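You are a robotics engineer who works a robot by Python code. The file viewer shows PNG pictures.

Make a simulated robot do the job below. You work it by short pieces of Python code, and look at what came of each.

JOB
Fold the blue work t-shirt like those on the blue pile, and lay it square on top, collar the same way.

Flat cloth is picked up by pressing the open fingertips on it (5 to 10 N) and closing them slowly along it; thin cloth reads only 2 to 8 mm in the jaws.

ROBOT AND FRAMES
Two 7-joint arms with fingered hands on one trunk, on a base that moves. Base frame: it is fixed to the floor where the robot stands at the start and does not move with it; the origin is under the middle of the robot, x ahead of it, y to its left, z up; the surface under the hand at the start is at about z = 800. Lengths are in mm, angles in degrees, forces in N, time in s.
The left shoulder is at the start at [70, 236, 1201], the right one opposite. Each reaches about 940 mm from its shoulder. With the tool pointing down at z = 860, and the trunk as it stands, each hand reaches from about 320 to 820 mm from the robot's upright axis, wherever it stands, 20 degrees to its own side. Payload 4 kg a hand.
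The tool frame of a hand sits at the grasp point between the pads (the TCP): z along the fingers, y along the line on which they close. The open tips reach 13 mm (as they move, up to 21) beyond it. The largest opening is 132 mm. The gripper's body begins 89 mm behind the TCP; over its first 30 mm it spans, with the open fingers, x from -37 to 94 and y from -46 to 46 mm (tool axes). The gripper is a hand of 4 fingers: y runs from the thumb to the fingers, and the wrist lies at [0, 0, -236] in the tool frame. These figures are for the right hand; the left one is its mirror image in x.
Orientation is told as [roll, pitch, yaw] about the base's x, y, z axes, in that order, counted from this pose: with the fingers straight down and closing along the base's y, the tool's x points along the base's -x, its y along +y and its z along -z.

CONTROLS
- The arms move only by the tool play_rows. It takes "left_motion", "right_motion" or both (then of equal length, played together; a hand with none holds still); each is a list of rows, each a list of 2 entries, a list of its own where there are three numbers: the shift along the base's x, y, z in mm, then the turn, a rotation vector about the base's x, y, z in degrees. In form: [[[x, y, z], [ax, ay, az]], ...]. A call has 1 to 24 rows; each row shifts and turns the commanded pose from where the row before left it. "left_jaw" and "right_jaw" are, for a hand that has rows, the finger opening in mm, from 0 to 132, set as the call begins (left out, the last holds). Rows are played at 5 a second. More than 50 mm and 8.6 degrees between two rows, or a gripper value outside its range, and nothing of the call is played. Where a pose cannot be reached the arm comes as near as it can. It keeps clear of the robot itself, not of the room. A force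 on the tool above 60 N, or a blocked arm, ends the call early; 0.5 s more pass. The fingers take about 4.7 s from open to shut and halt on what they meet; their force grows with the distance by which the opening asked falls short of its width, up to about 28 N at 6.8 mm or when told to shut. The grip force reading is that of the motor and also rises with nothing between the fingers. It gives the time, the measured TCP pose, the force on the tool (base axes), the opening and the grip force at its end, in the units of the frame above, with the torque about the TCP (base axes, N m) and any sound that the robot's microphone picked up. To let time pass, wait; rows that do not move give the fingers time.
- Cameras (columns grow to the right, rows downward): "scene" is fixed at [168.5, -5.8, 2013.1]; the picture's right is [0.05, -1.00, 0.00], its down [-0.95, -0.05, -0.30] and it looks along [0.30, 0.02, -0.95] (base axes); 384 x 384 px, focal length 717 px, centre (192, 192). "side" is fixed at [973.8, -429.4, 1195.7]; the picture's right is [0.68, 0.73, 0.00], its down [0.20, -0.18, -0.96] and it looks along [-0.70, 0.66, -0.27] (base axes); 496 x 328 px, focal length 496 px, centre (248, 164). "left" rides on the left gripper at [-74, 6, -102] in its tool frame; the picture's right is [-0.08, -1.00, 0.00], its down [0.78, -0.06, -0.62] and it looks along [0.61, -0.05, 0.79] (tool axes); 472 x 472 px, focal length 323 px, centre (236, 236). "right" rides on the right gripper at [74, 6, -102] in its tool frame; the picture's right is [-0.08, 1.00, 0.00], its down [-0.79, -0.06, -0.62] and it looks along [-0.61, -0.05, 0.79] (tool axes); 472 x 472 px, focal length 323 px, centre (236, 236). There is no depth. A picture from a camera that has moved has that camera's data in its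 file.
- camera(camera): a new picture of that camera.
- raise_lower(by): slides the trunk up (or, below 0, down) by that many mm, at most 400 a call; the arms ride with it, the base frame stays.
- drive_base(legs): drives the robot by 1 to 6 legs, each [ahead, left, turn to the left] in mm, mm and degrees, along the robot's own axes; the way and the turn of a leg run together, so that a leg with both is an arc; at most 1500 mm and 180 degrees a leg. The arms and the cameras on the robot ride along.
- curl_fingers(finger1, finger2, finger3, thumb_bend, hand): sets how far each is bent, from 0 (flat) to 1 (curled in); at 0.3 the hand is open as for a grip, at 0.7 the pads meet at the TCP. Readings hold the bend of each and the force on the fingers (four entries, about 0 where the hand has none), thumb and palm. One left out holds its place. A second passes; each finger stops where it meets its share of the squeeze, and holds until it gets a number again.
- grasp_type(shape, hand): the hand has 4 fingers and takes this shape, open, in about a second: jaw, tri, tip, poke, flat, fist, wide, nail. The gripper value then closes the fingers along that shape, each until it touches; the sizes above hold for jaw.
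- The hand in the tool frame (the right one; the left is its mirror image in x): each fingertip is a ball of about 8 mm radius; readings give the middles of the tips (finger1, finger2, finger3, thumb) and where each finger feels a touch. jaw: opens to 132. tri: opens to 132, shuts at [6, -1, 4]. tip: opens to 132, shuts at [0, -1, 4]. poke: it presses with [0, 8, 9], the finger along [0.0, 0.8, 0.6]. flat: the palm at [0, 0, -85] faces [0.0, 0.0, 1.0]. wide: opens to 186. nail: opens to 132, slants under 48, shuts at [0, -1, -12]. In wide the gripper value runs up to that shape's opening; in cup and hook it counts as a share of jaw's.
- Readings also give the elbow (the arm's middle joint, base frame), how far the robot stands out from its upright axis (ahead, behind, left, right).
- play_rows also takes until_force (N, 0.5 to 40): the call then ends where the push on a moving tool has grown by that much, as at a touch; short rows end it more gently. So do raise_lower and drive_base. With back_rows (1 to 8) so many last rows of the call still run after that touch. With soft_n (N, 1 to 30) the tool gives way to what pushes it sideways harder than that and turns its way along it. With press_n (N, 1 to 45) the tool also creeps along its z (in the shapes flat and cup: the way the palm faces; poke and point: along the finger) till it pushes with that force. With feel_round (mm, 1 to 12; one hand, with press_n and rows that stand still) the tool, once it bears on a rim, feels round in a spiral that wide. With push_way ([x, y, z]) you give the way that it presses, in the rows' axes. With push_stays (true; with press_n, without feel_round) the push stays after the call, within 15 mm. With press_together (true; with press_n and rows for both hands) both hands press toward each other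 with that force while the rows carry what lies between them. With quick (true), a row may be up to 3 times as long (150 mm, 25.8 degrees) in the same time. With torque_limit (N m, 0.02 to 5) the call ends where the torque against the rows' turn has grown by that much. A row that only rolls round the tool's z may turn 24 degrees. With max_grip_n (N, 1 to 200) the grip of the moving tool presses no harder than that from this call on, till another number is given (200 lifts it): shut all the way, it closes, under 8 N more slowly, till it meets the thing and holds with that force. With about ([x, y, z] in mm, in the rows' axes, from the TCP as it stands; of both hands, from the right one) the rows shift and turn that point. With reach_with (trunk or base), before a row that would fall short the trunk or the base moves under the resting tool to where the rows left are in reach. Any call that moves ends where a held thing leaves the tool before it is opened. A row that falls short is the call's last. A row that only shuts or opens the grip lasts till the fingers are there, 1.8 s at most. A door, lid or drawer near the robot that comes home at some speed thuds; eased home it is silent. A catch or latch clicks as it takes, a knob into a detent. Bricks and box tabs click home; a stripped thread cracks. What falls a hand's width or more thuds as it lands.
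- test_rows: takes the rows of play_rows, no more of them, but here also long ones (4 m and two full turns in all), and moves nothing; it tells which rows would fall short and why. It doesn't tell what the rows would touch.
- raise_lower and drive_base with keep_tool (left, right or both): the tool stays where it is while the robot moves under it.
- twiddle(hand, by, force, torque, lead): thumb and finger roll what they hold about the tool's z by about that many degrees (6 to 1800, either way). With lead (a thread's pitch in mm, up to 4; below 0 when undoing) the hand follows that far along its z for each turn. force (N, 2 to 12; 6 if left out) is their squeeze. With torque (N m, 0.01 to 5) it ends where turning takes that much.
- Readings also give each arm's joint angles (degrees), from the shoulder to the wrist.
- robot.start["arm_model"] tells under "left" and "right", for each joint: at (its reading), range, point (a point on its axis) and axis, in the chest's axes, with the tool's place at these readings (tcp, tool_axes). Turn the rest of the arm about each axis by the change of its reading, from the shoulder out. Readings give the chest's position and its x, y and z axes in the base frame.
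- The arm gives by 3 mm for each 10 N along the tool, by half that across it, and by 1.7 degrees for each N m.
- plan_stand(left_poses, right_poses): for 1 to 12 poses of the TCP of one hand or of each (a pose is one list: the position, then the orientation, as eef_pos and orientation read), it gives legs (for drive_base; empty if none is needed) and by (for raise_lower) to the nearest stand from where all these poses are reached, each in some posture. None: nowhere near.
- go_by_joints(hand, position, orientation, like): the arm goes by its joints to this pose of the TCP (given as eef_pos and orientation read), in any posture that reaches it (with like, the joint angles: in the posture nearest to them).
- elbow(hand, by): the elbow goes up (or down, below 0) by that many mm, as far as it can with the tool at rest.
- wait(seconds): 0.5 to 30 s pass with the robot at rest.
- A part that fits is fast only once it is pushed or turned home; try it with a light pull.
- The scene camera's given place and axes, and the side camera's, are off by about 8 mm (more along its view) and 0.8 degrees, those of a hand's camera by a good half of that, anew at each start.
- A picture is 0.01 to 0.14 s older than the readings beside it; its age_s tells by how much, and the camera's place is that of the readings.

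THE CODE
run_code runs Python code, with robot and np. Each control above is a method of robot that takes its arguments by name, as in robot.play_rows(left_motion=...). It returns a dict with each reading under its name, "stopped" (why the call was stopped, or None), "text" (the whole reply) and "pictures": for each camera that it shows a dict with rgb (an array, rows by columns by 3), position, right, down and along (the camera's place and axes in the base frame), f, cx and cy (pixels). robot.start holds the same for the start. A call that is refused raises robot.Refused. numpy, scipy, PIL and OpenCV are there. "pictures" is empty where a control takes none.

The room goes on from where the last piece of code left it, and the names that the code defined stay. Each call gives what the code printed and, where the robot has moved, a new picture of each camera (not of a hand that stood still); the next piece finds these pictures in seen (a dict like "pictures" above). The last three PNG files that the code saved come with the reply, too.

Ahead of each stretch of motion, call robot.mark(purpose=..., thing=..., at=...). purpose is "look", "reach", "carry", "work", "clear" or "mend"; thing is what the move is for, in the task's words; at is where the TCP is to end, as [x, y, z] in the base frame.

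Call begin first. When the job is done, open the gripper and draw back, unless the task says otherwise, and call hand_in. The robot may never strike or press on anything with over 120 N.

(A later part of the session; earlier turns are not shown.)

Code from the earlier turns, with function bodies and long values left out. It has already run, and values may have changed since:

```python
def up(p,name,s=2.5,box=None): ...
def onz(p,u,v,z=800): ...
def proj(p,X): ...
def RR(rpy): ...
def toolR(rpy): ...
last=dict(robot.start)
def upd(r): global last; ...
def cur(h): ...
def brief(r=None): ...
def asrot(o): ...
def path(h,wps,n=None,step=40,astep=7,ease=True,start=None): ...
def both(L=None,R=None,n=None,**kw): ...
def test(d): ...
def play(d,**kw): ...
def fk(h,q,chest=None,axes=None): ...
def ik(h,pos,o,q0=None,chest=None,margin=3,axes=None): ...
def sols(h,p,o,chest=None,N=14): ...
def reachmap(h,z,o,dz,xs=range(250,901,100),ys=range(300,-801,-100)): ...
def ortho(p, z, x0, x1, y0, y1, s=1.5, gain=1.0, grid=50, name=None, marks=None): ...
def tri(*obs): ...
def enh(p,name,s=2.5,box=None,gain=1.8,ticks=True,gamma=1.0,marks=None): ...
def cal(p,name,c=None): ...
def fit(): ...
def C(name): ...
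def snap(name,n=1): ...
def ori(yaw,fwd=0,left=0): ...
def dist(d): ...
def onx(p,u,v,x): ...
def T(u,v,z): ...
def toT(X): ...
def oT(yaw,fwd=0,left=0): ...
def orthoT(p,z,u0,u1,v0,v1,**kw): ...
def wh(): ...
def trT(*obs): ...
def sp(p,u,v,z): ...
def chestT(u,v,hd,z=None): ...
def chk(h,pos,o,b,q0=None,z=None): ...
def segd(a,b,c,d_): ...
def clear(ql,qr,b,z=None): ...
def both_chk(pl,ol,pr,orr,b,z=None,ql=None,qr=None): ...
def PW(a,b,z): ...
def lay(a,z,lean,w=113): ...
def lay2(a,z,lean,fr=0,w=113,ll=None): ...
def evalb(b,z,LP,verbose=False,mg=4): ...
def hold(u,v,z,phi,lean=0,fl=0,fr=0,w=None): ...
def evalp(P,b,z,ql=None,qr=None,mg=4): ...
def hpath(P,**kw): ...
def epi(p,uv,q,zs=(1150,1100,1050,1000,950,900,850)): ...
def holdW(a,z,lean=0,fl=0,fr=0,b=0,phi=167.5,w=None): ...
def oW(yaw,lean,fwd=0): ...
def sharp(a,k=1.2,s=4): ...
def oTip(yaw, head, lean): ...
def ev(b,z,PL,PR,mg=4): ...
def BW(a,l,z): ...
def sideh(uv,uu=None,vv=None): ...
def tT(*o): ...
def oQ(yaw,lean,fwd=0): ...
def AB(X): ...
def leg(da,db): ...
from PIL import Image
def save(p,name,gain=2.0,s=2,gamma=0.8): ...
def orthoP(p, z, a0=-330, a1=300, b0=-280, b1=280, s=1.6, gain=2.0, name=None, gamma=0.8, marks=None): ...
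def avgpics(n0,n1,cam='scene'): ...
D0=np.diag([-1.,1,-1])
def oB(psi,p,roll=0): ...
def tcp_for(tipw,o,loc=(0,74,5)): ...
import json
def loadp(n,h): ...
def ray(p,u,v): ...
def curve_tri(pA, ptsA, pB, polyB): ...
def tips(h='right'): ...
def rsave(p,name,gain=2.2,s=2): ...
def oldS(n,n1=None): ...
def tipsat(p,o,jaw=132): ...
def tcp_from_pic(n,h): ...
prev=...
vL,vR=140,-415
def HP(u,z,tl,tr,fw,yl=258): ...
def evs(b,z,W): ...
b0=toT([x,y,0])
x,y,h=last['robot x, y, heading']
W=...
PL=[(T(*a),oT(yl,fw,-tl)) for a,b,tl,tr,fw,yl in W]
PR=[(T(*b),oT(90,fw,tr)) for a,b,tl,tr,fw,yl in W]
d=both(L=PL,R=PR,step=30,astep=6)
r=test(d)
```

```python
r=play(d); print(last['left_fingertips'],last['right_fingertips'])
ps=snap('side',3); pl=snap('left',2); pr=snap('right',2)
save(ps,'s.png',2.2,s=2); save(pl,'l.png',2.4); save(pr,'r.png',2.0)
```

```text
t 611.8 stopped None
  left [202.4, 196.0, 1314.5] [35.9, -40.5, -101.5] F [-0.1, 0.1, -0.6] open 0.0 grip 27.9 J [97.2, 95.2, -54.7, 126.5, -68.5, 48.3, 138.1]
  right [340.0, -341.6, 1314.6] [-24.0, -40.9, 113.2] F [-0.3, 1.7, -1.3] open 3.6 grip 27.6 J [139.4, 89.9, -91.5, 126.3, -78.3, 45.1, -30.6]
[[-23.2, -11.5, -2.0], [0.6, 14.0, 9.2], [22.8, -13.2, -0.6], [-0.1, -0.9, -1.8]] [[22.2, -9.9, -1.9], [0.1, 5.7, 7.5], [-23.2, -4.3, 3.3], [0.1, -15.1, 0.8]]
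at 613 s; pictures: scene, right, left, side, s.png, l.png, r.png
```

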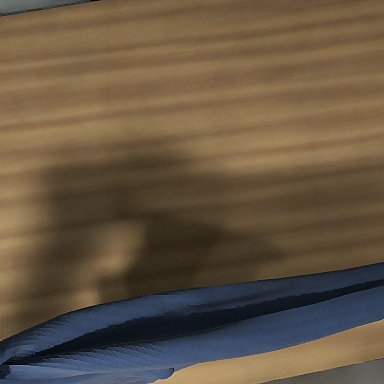

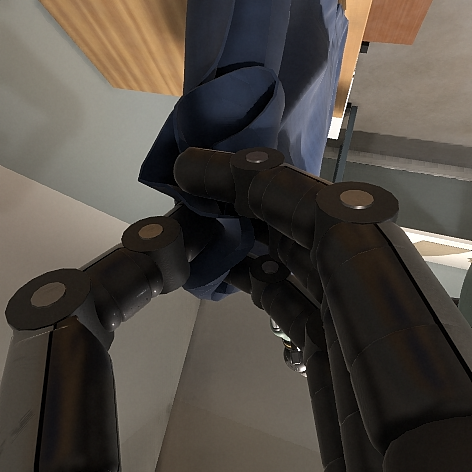

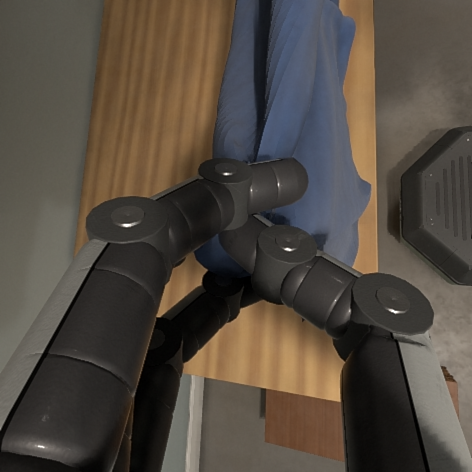

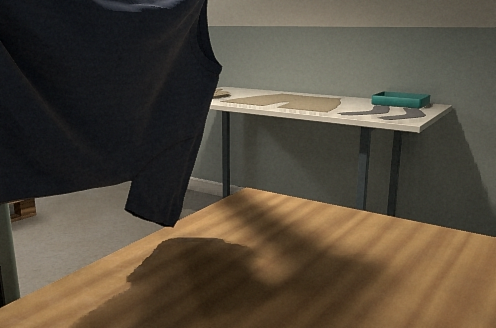

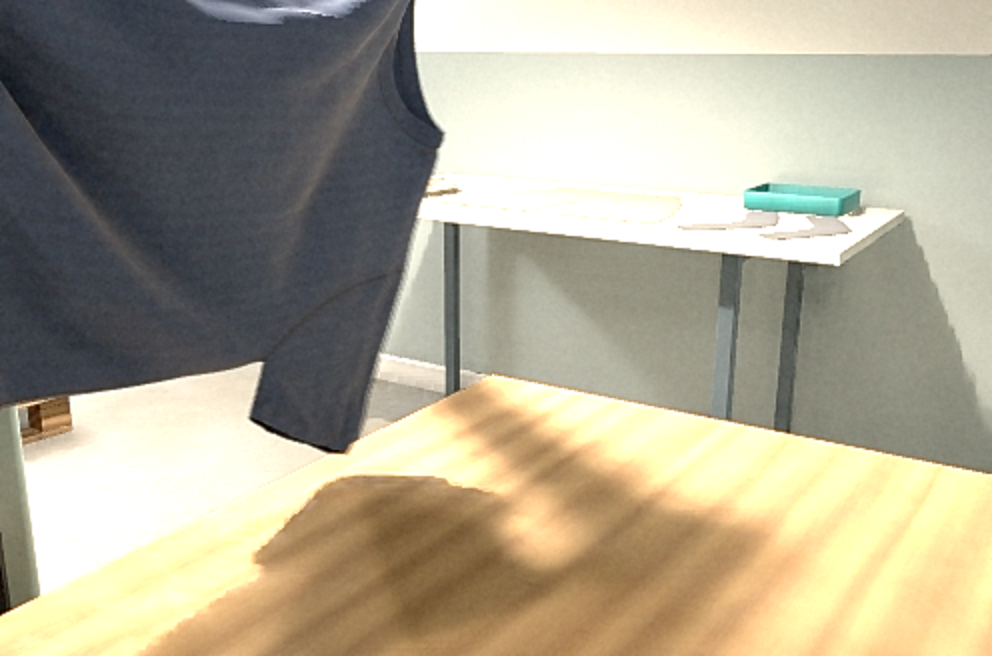

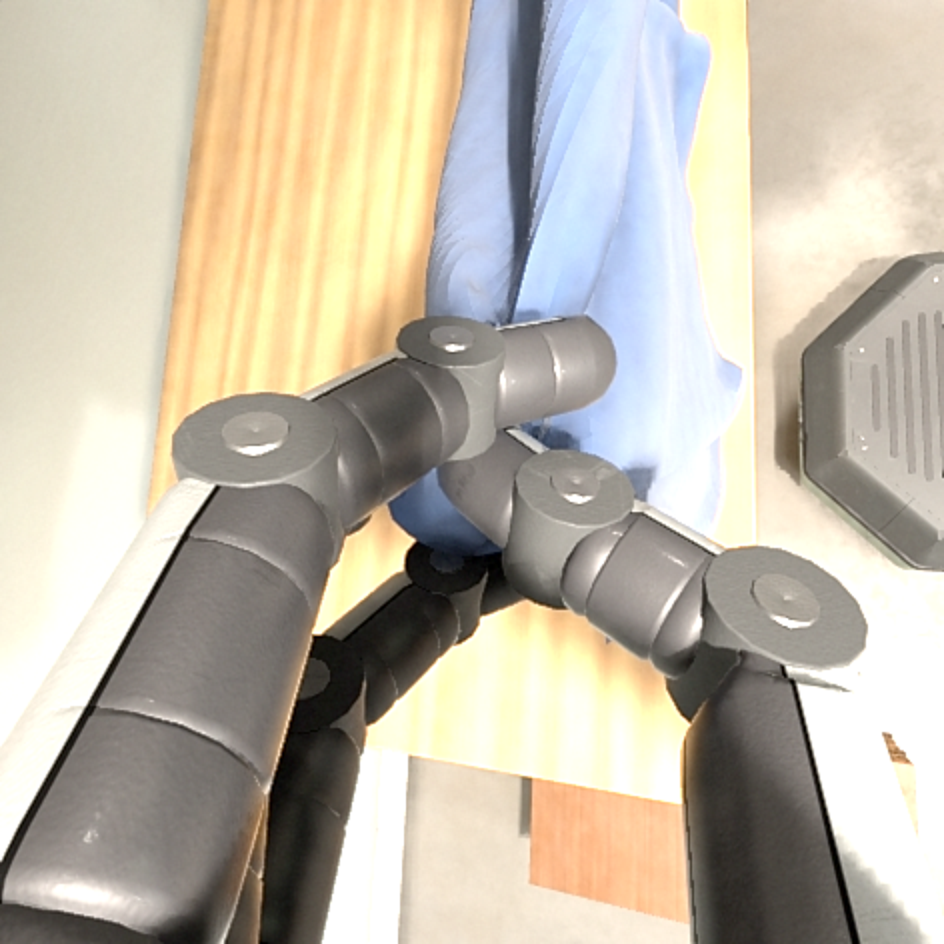

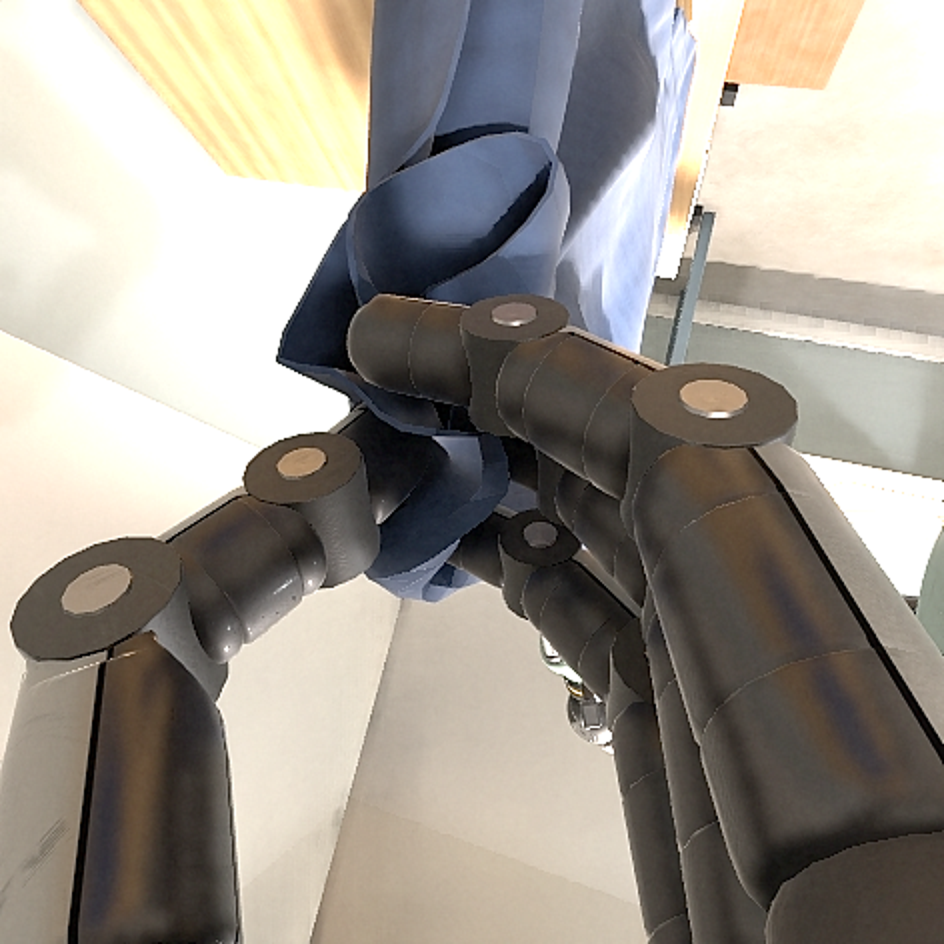

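```python
robot.mark(purpose='mend',thing='blue work t-shirt: lay it out face down with one side folded in',at=T(742,-137,830).round(0).tolist())
vL,vR=146,-421
W=[(330,1250,42,36,16),(410,1165,37,27,12),(490,1085,32,20,10)]
d=both(L=[HP(*w)[0] for w in W],R=[HP(*w)[1] for w in W],step=30,astep=6); dist(d); r=test(d)
if 'short' not in r['text']:
    r=play(d); print(last['left_fingertips'],last['right_fingertips'])
    r=upd(robot.drive_base(legs=[[170,0,0]],keep_tool='both')); brief(r); x,y,h=last['robot x, y, heading']; print(toT([x,y,0]),h,last['right_fingertips'])
    sc_=snap('scene',2); orthoT(sc_,806,200,850,-460,260,s=1.3,gain=2.2,name='a.png')
    pl=snap('left',1); pr=snap('right',1); Image.fromarray(np.hstack([enh(pl,None,s=1.4,gain=2.3,ticks=False),enh(pr,None,s=1.4,gain=2.3,ticks=False)])).save('h.png')
```

```text
[557. 560. 563. 566. 567. 568. 568. 567. 567. 567. 567. 567. 567. 567.]
every row is in reach
left fingertips at the last pose, as now bent (base frame): [[426.0, 242.0, 1095.0], [455.0, 260.0, 1082.0], [427.0, 281.0, 1072.0], [437.0, 263.0, 1087.0]]
right fingertips at the last pose, as now bent (base frame): [[594.0, -306.0, 1081.0], [575.0, -285.0, 1077.0], [577.0, -264.0, 1091.0], [593.0, -283.0, 1087.0]]
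t 616.2 stopped None
  left [438.8, 262.4, 1084.5] [18.1, -28.7, -92.3] F [0.3, -0.1, -0.3] open 0.0 grip 28.2 J [90.6, 54.3, -83.1, 77.0, -74.0, 23.5, 105.6]
  right [579.3, -287.0, 1084.0] [-10.8, -19.9, 106.5] F [-0.7, 1.3, -1.4] open 3.6 grip 28.2 J [114.2, 48.8, -118.6, 84.5, -59.6, 26.4, -49.2]
[[-23.2, -11.5, -2.0], [0.6, 14.0, 9.2], [22.8, -13.2, -0.6], [-0.1, -0.9, -1.8]] [[22.2, -9.9, -1.9], [0.1, 5.7, 7.5], [-23.2, -4.3, 3.3], [0.1, -15.1, 0.8]]
t 620.3 stopped None
  left [440.0, 262.9, 1085.1] [18.2, -28.7, -92.2] F [0.2, -0.5, -0.5] open 0.0 grip 28.4 J [85.5, 81.0, -77.8, 118.7, -67.9, 20.9, 121.9]
  right [579.9, -286.7, 1084.4] [-10.8, -20.1, 106.4] F [-0.4, 1.4, -1.5] open 3.6 grip 28.2 J [122.3, 73.9, -115.8, 122.7, -67.2, 15.5, -38.4]
[  18.1 -137.9    0. ] 14.5 [[22.2, -9.9, -1.9], [0.1, 5.7, 7.5], [-23.2, -4.3, 3.3], [0.1, -15.1, 0.8]]
at 621 s; pictures: scene, right, left, side, a.png, h.png
```

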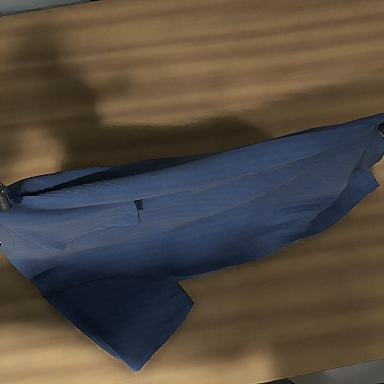

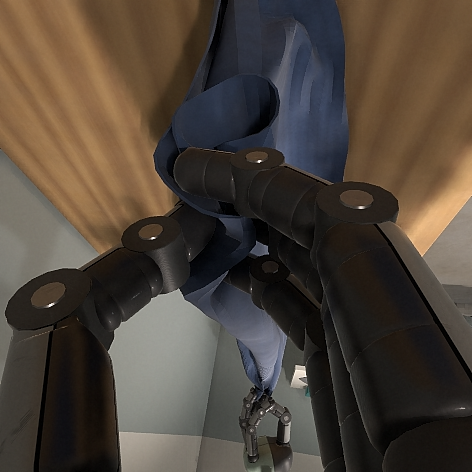

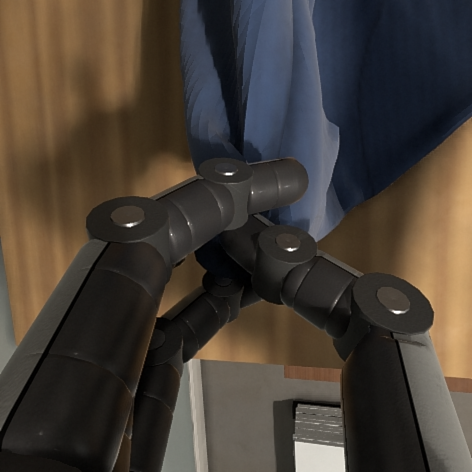

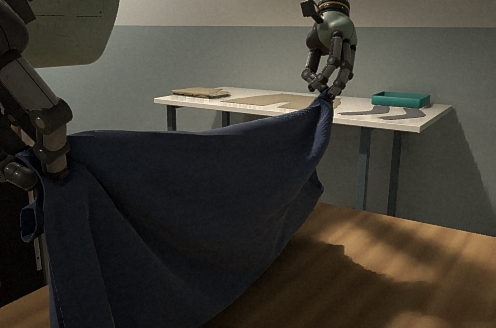

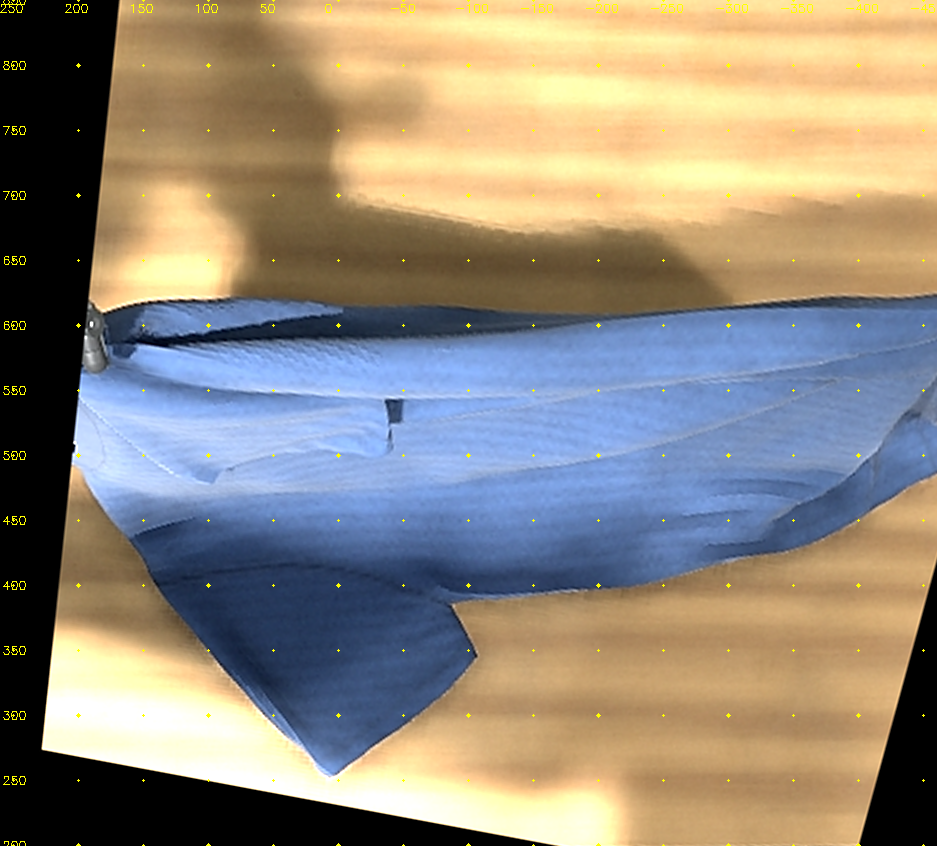

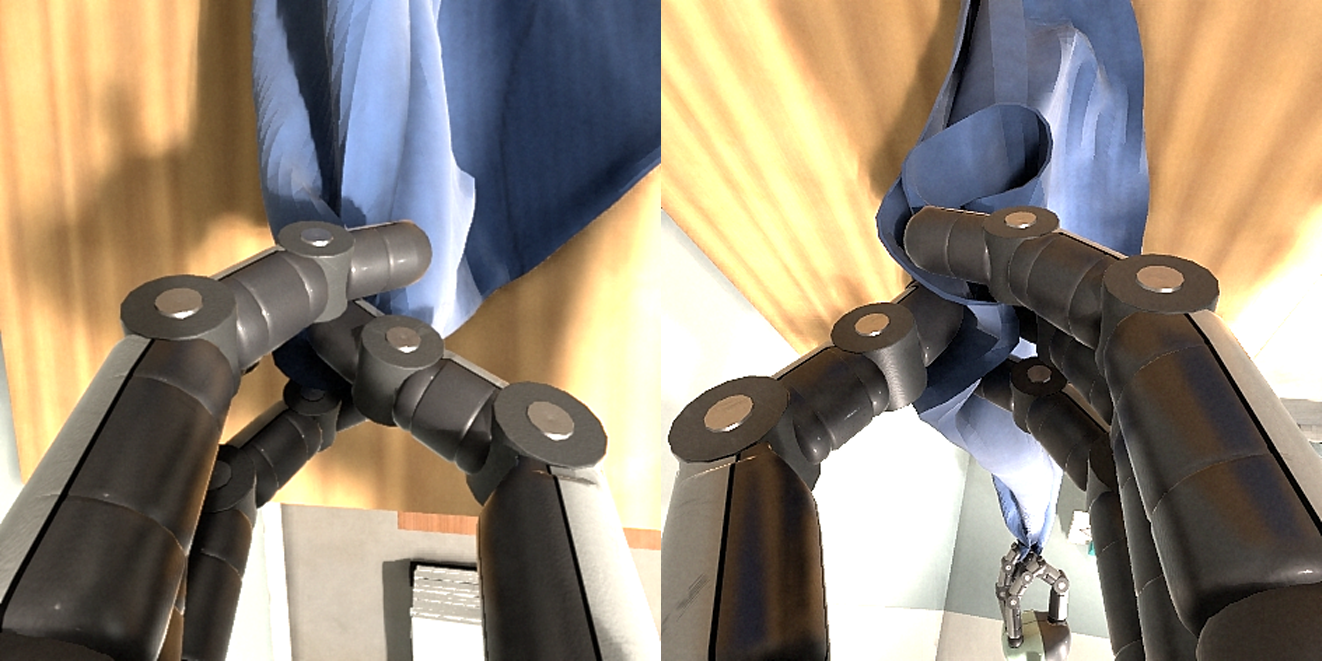

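```python
vL,vR=149,-423
W=[(600,985,28,15,7),(690,895,24,10,6),(735,855,22,8,6)]
d=both(L=[HP(*w)[0] for w in W],R=[HP(*w)[1] for w in W],step=26,astep=6); r=test(d)
if 'short' not in r['text']:
    r=play(d); print(last['left_fingertips'],last['right_fingertips'])
    sc_=snap('scene',4); orthoT(sc_,808,200,850,-460,260,s=1.5,gain=2.2,name='a.png')
    pl=snap('left',1); pr=snap('right',1); Image.fromarray(np.hstack([enh(pl,None,s=1.4,gain=2.3,ticks=False),enh(pr,None,s=1.4,gain=2.3,ticks=False)])).save('h.png')
    ps=snap('side',3); save(ps,'s.png',2.2,s=2)
```

```text
every row is in reach
left fingertips at the last pose, as now bent (base frame): [[664.0, 304.0, 863.0], [691.0, 324.0, 849.0], [663.0, 347.0, 846.0], [674.0, 326.0, 857.0]]
right fingertips at the last pose, as now bent (base frame): [[832.0, -248.0, 855.0], [812.0, -228.0, 847.0], [815.0, -205.0, 855.0], [831.0, -224.0, 855.0]]
t 624.9 stopped None
  left [677.6, 327.1, 854.0] [11.1, -20.3, -89.7] F [-0.1, 0.1, -0.1] open 0.0 grip 27.2 J [77.2, 16.8, -115.2, 16.1, -56.5, 44.1, 91.3]
  right [817.0, -227.8, 854.8] [-6.1, -8.1, 104.9] F [-0.4, 1.2, -1.2] open 3.2 grip 28.1 J [86.5, 20.7, -127.6, 41.6, -48.6, 29.2, -56.2]
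[[-23.2, -11.5, -2.0], [0.6, 14.0, 9.2], [22.8, -13.2, -0.6], [-0.1, -0.9, -1.8]] [[22.2, -9.9, -1.9], [0.1, 5.7, 7.5], [-23.2, -4.3, 3.3], [0.1, -15.1, 0.8]]
at 625 s; pictures: scene, right, left, side, a.png, h.png, s.png
```

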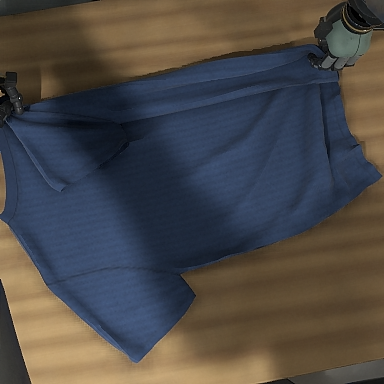

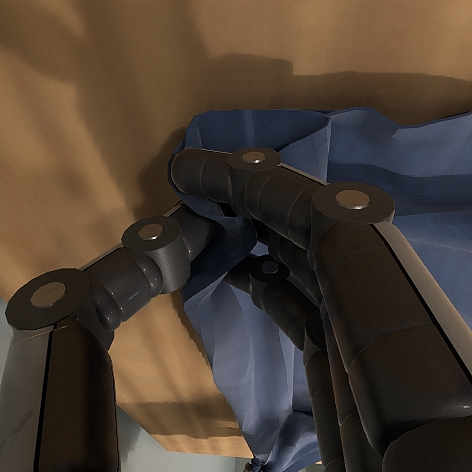

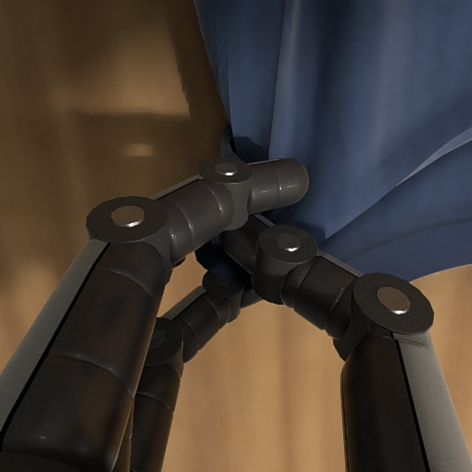

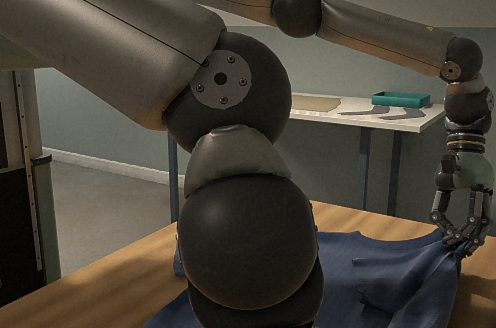

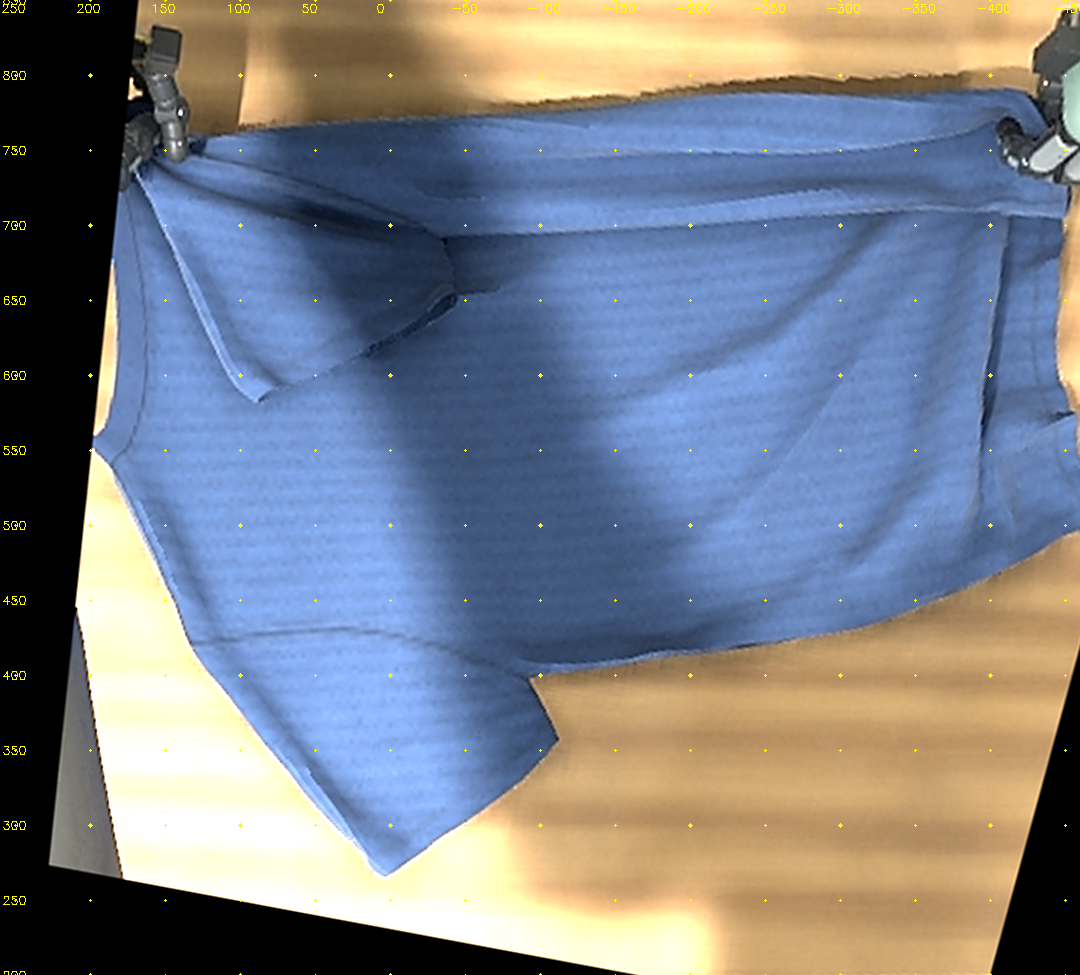

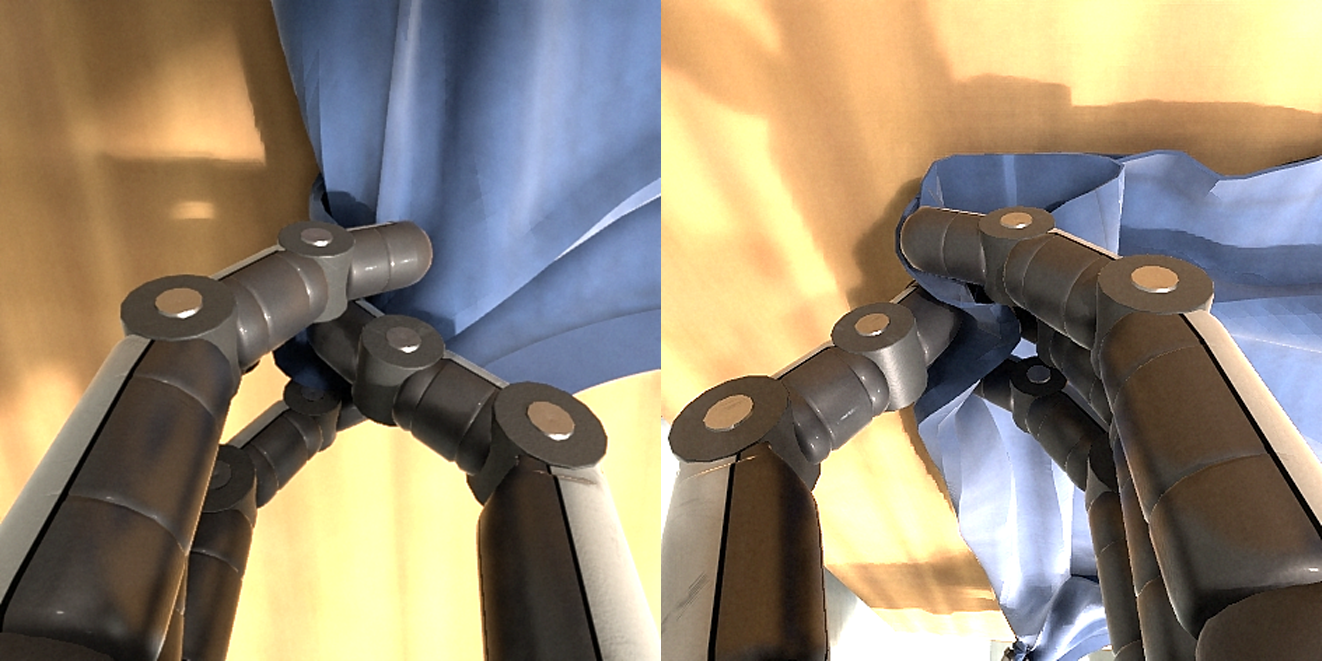

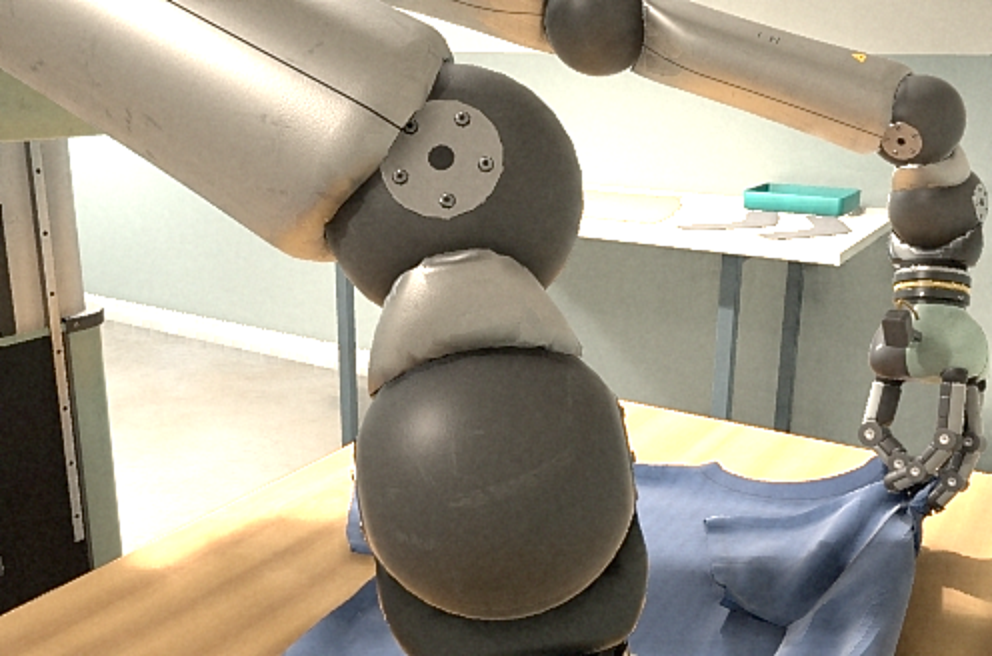

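```python
d=both(L=[(T(733,150,828),oT(258,8,-20))],R=[(T(718,-424,828),oT(90,6,6))],step=10,astep=4); r=test(d)
if 'short' not in r['text']:
    r=play(d,until_force=6)
    sc_=snap('scene',4); orthoT(sc_,808,200,850,-460,260,s=1.5,gain=2.2,name='a.png')
    pl=snap('left',1); pr=snap('right',1); Image.fromarray(np.hstack([enh(pl,None,s=1.4,gain=2.3,ticks=False),enh(pr,None,s=1.4,gain=2.3,ticks=False)])).save('h.png')
```

```text
every row is in reach
left fingertips at the last pose, as now bent (base frame): [[659.0, 303.0, 836.0], [687.0, 323.0, 824.0], [658.0, 346.0, 821.0], [670.0, 325.0, 831.0]]
right fingertips at the last pose, as now bent (base frame): [[815.0, -254.0, 829.0], [796.0, -234.0, 821.0], [798.0, -210.0, 828.0], [815.0, -230.0, 829.0]]
t 627.6 stopped None
  left [671.2, 324.6, 829.7] [12.1, -17.6, -89.9] F [-0.2, 0.0, 0.2] open 0.0 grip 28.0 J [75.3, 22.3, -104.7, 26.3, -56.4, 29.7, 90.1]
  right [799.7, -233.5, 828.7] [-6.2, -6.0, 104.6] F [-0.1, 1.0, -0.5] open 3.2 grip 28.2 J [85.1, 22.9, -126.5, 47.2, -47.6, 22.7, -54.3]
at 628 s; pictures: scene, right, left, side, a.png, h.png
```

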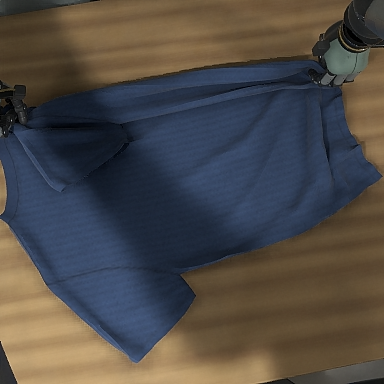

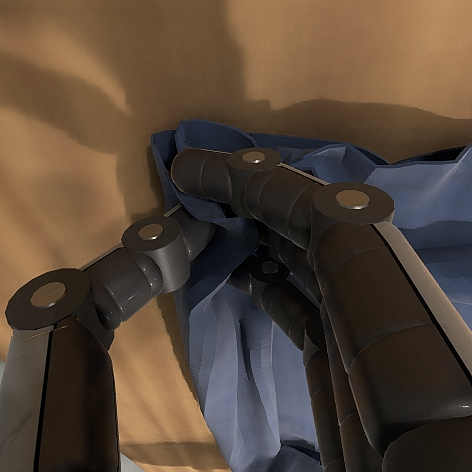

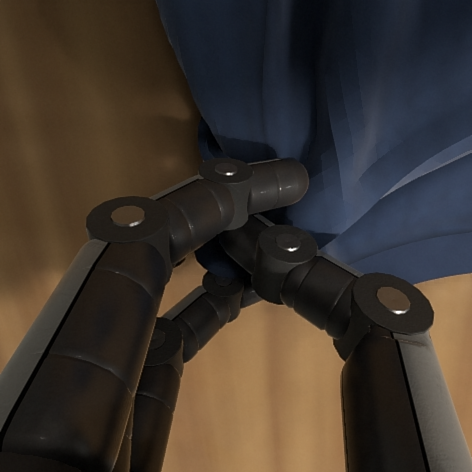

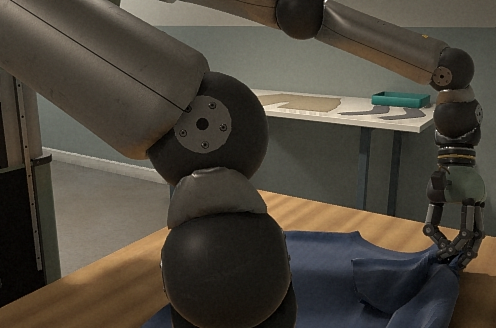

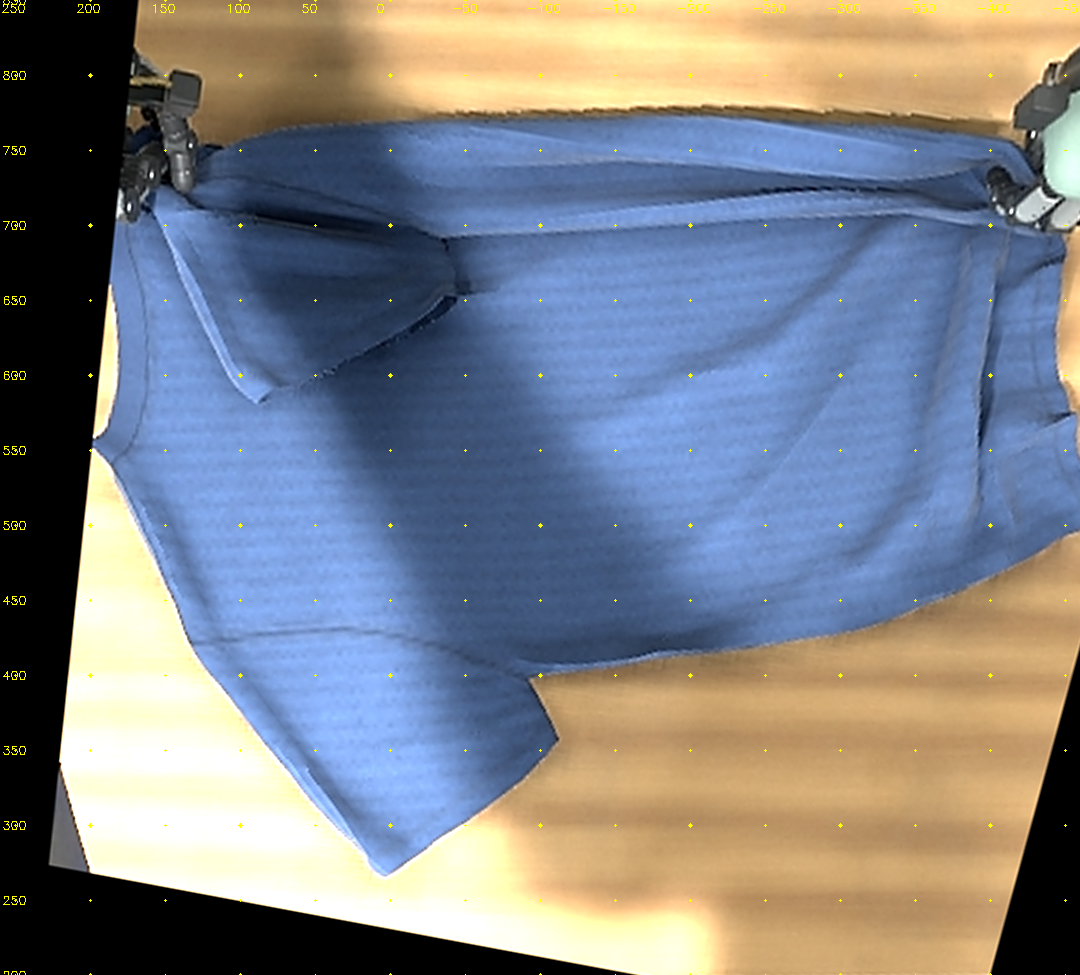

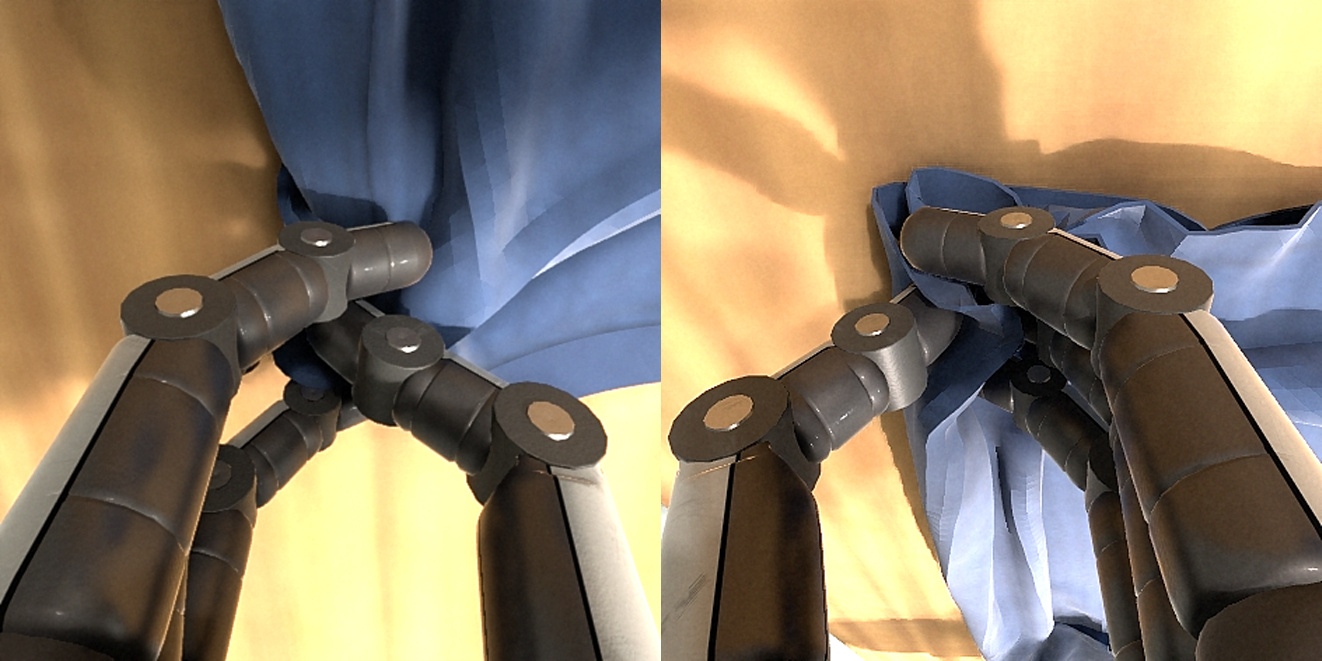

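```python
vL,vR=151,-425
def HQ(ul,ur,z,fw=4): return (T(ul,vL,z),oT(258,fw,-20)),(T(ur,vR,z),oT(90,fw,6))
W=[(715,700,880),(672,655,922,0),(655,640,912,0)]
d=both(L=[HQ(*w)[0] for w in W],R=[HQ(*w)[1] for w in W],step=18,astep=5)
r=play(d)
sc_=snap('scene',3); orthoT(sc_,808,400,850,-460,260,s=1.5,gain=2.2,name='a.png')
pl=snap('left',1); pr=snap('right',1); Image.fromarray(np.hstack([enh(pl,None,s=1.4,gain=2.3,ticks=False),enh(pr,None,s=1.4,gain=2.3,ticks=False)])).save('h.png')
```

```text
t 630.9 stopped None
  left [597.5, 308.3, 911.0] [4.4, -19.6, -88.2] F [0.1, -0.3, 0.0] open 0.0 grip 27.8 J [80.8, 40.7, -92.7, 60.0, -71.7, 17.0, 98.6]
  right [725.1, -254.3, 910.9] [0.3, -6.0, 104.3] F [-0.6, 1.0, -1.0] open 3.0 grip 28.2 J [97.5, 35.5, -123.0, 73.7, -59.9, 18.2, -49.5]
at 631 s; pictures: scene, right, left, side, a.png, h.png
```

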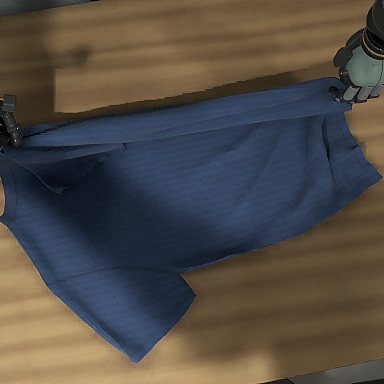

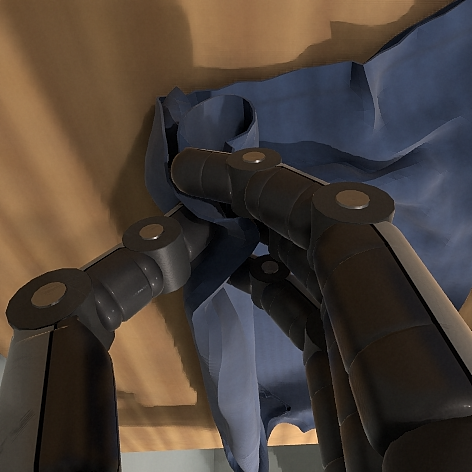

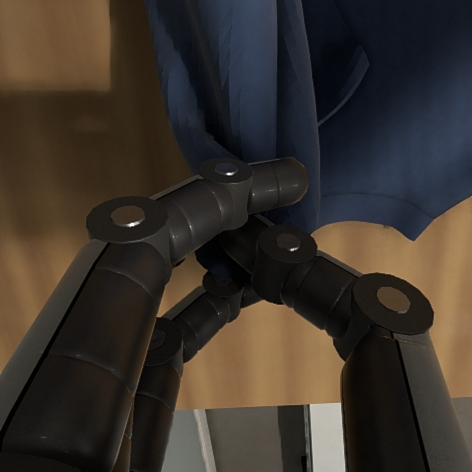

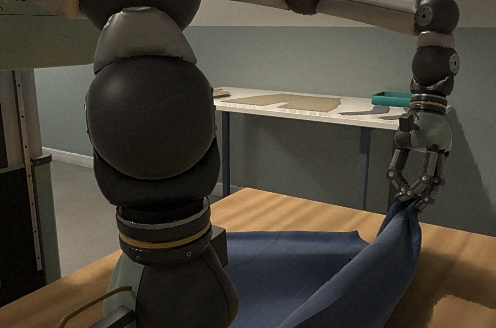

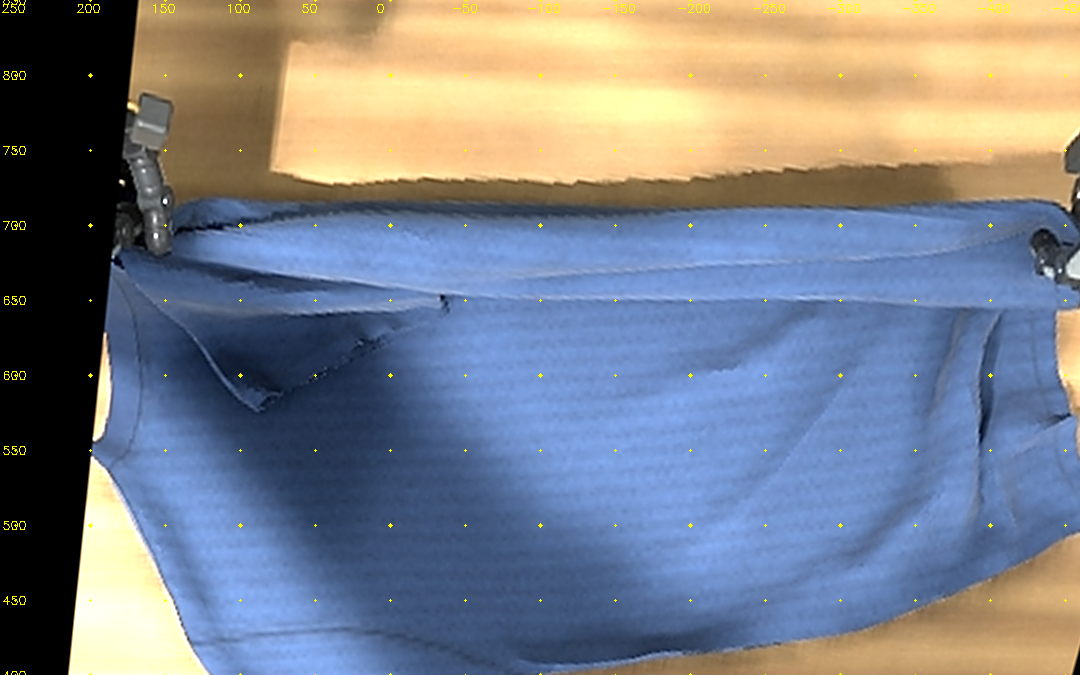

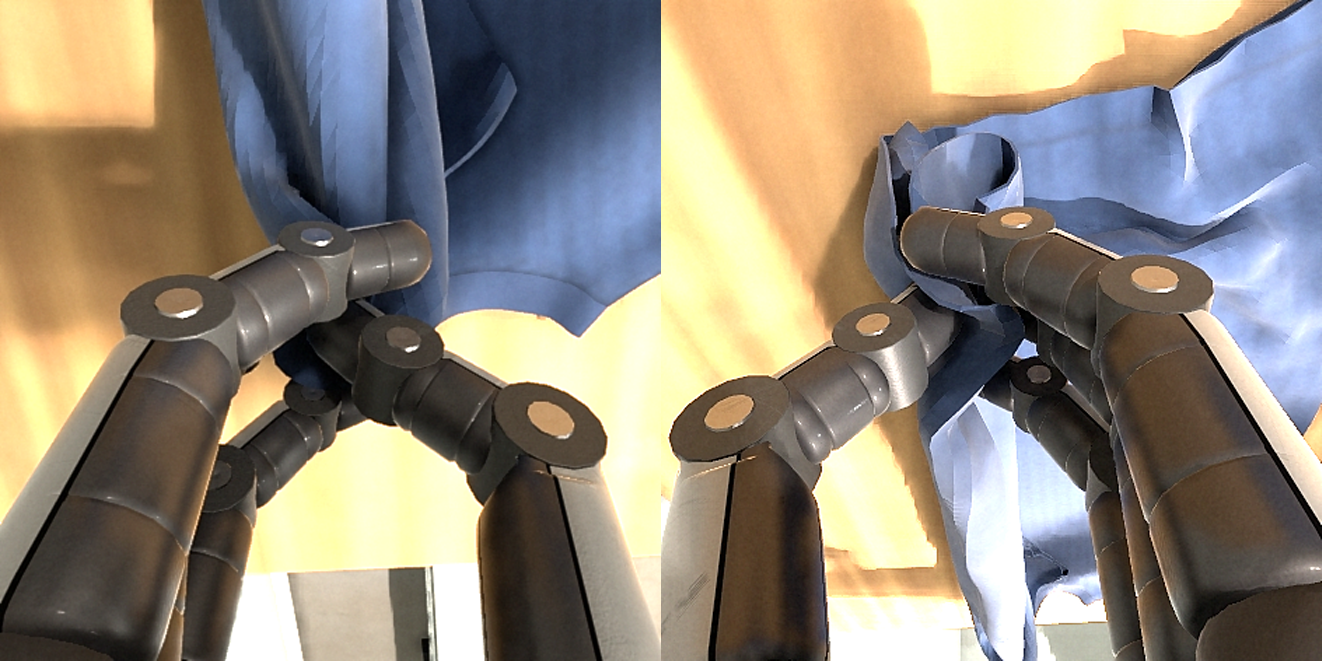

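```python
W=[(652,630,880,0),(660,638,858,1),(695,680,843,4),(742,732,830,8)]
d=both(L=[HQ(*w)[0] for w in W],R=[HQ(*w)[1] for w in W],step=14,astep=5); r=test(d)
if 'short' not in r['text']:
    r=play(d)
    sc_=snap('scene',4); orthoT(sc_,808,200,850,-460,260,s=1.5,gain=2.2,name='a.png')
    pl=snap('left',1); pr=snap('right',1); Image.fromarray(np.hstack([enh(pl,None,s=1.4,gain=2.3,ticks=False),enh(pr,None,s=1.4,gain=2.3,ticks=False)])).save('h.png')
```

```text
every row is in reach
left fingertips at the last pose, as now bent (base frame): [[670.0, 307.0, 837.0], [698.0, 328.0, 825.0], [669.0, 351.0, 822.0], [681.0, 330.0, 832.0]]
right fingertips at the last pose, as now bent (base frame): [[830.0, -251.0, 831.0], [811.0, -231.0, 823.0], [813.0, -207.0, 830.0], [829.0, -227.0, 831.0]]
t 634.5 stopped None
  left [683.8, 330.7, 829.7] [12.2, -17.5, -89.5] F [0.0, -0.2, 0.4] open 0.0 grip 28.4 J [75.2, 15.8, -118.0, 15.7, -50.3, 42.8, 95.9]
  right [814.9, -231.0, 830.4] [-8.0, -5.8, 104.6] F [-1.2, 1.0, -0.6] open 3.0 grip 27.8 J [84.1, 21.6, -125.2, 43.4, -47.5, 22.5, -56.0]
at 635 s; pictures: scene, right, left, side, a.png, h.png
```

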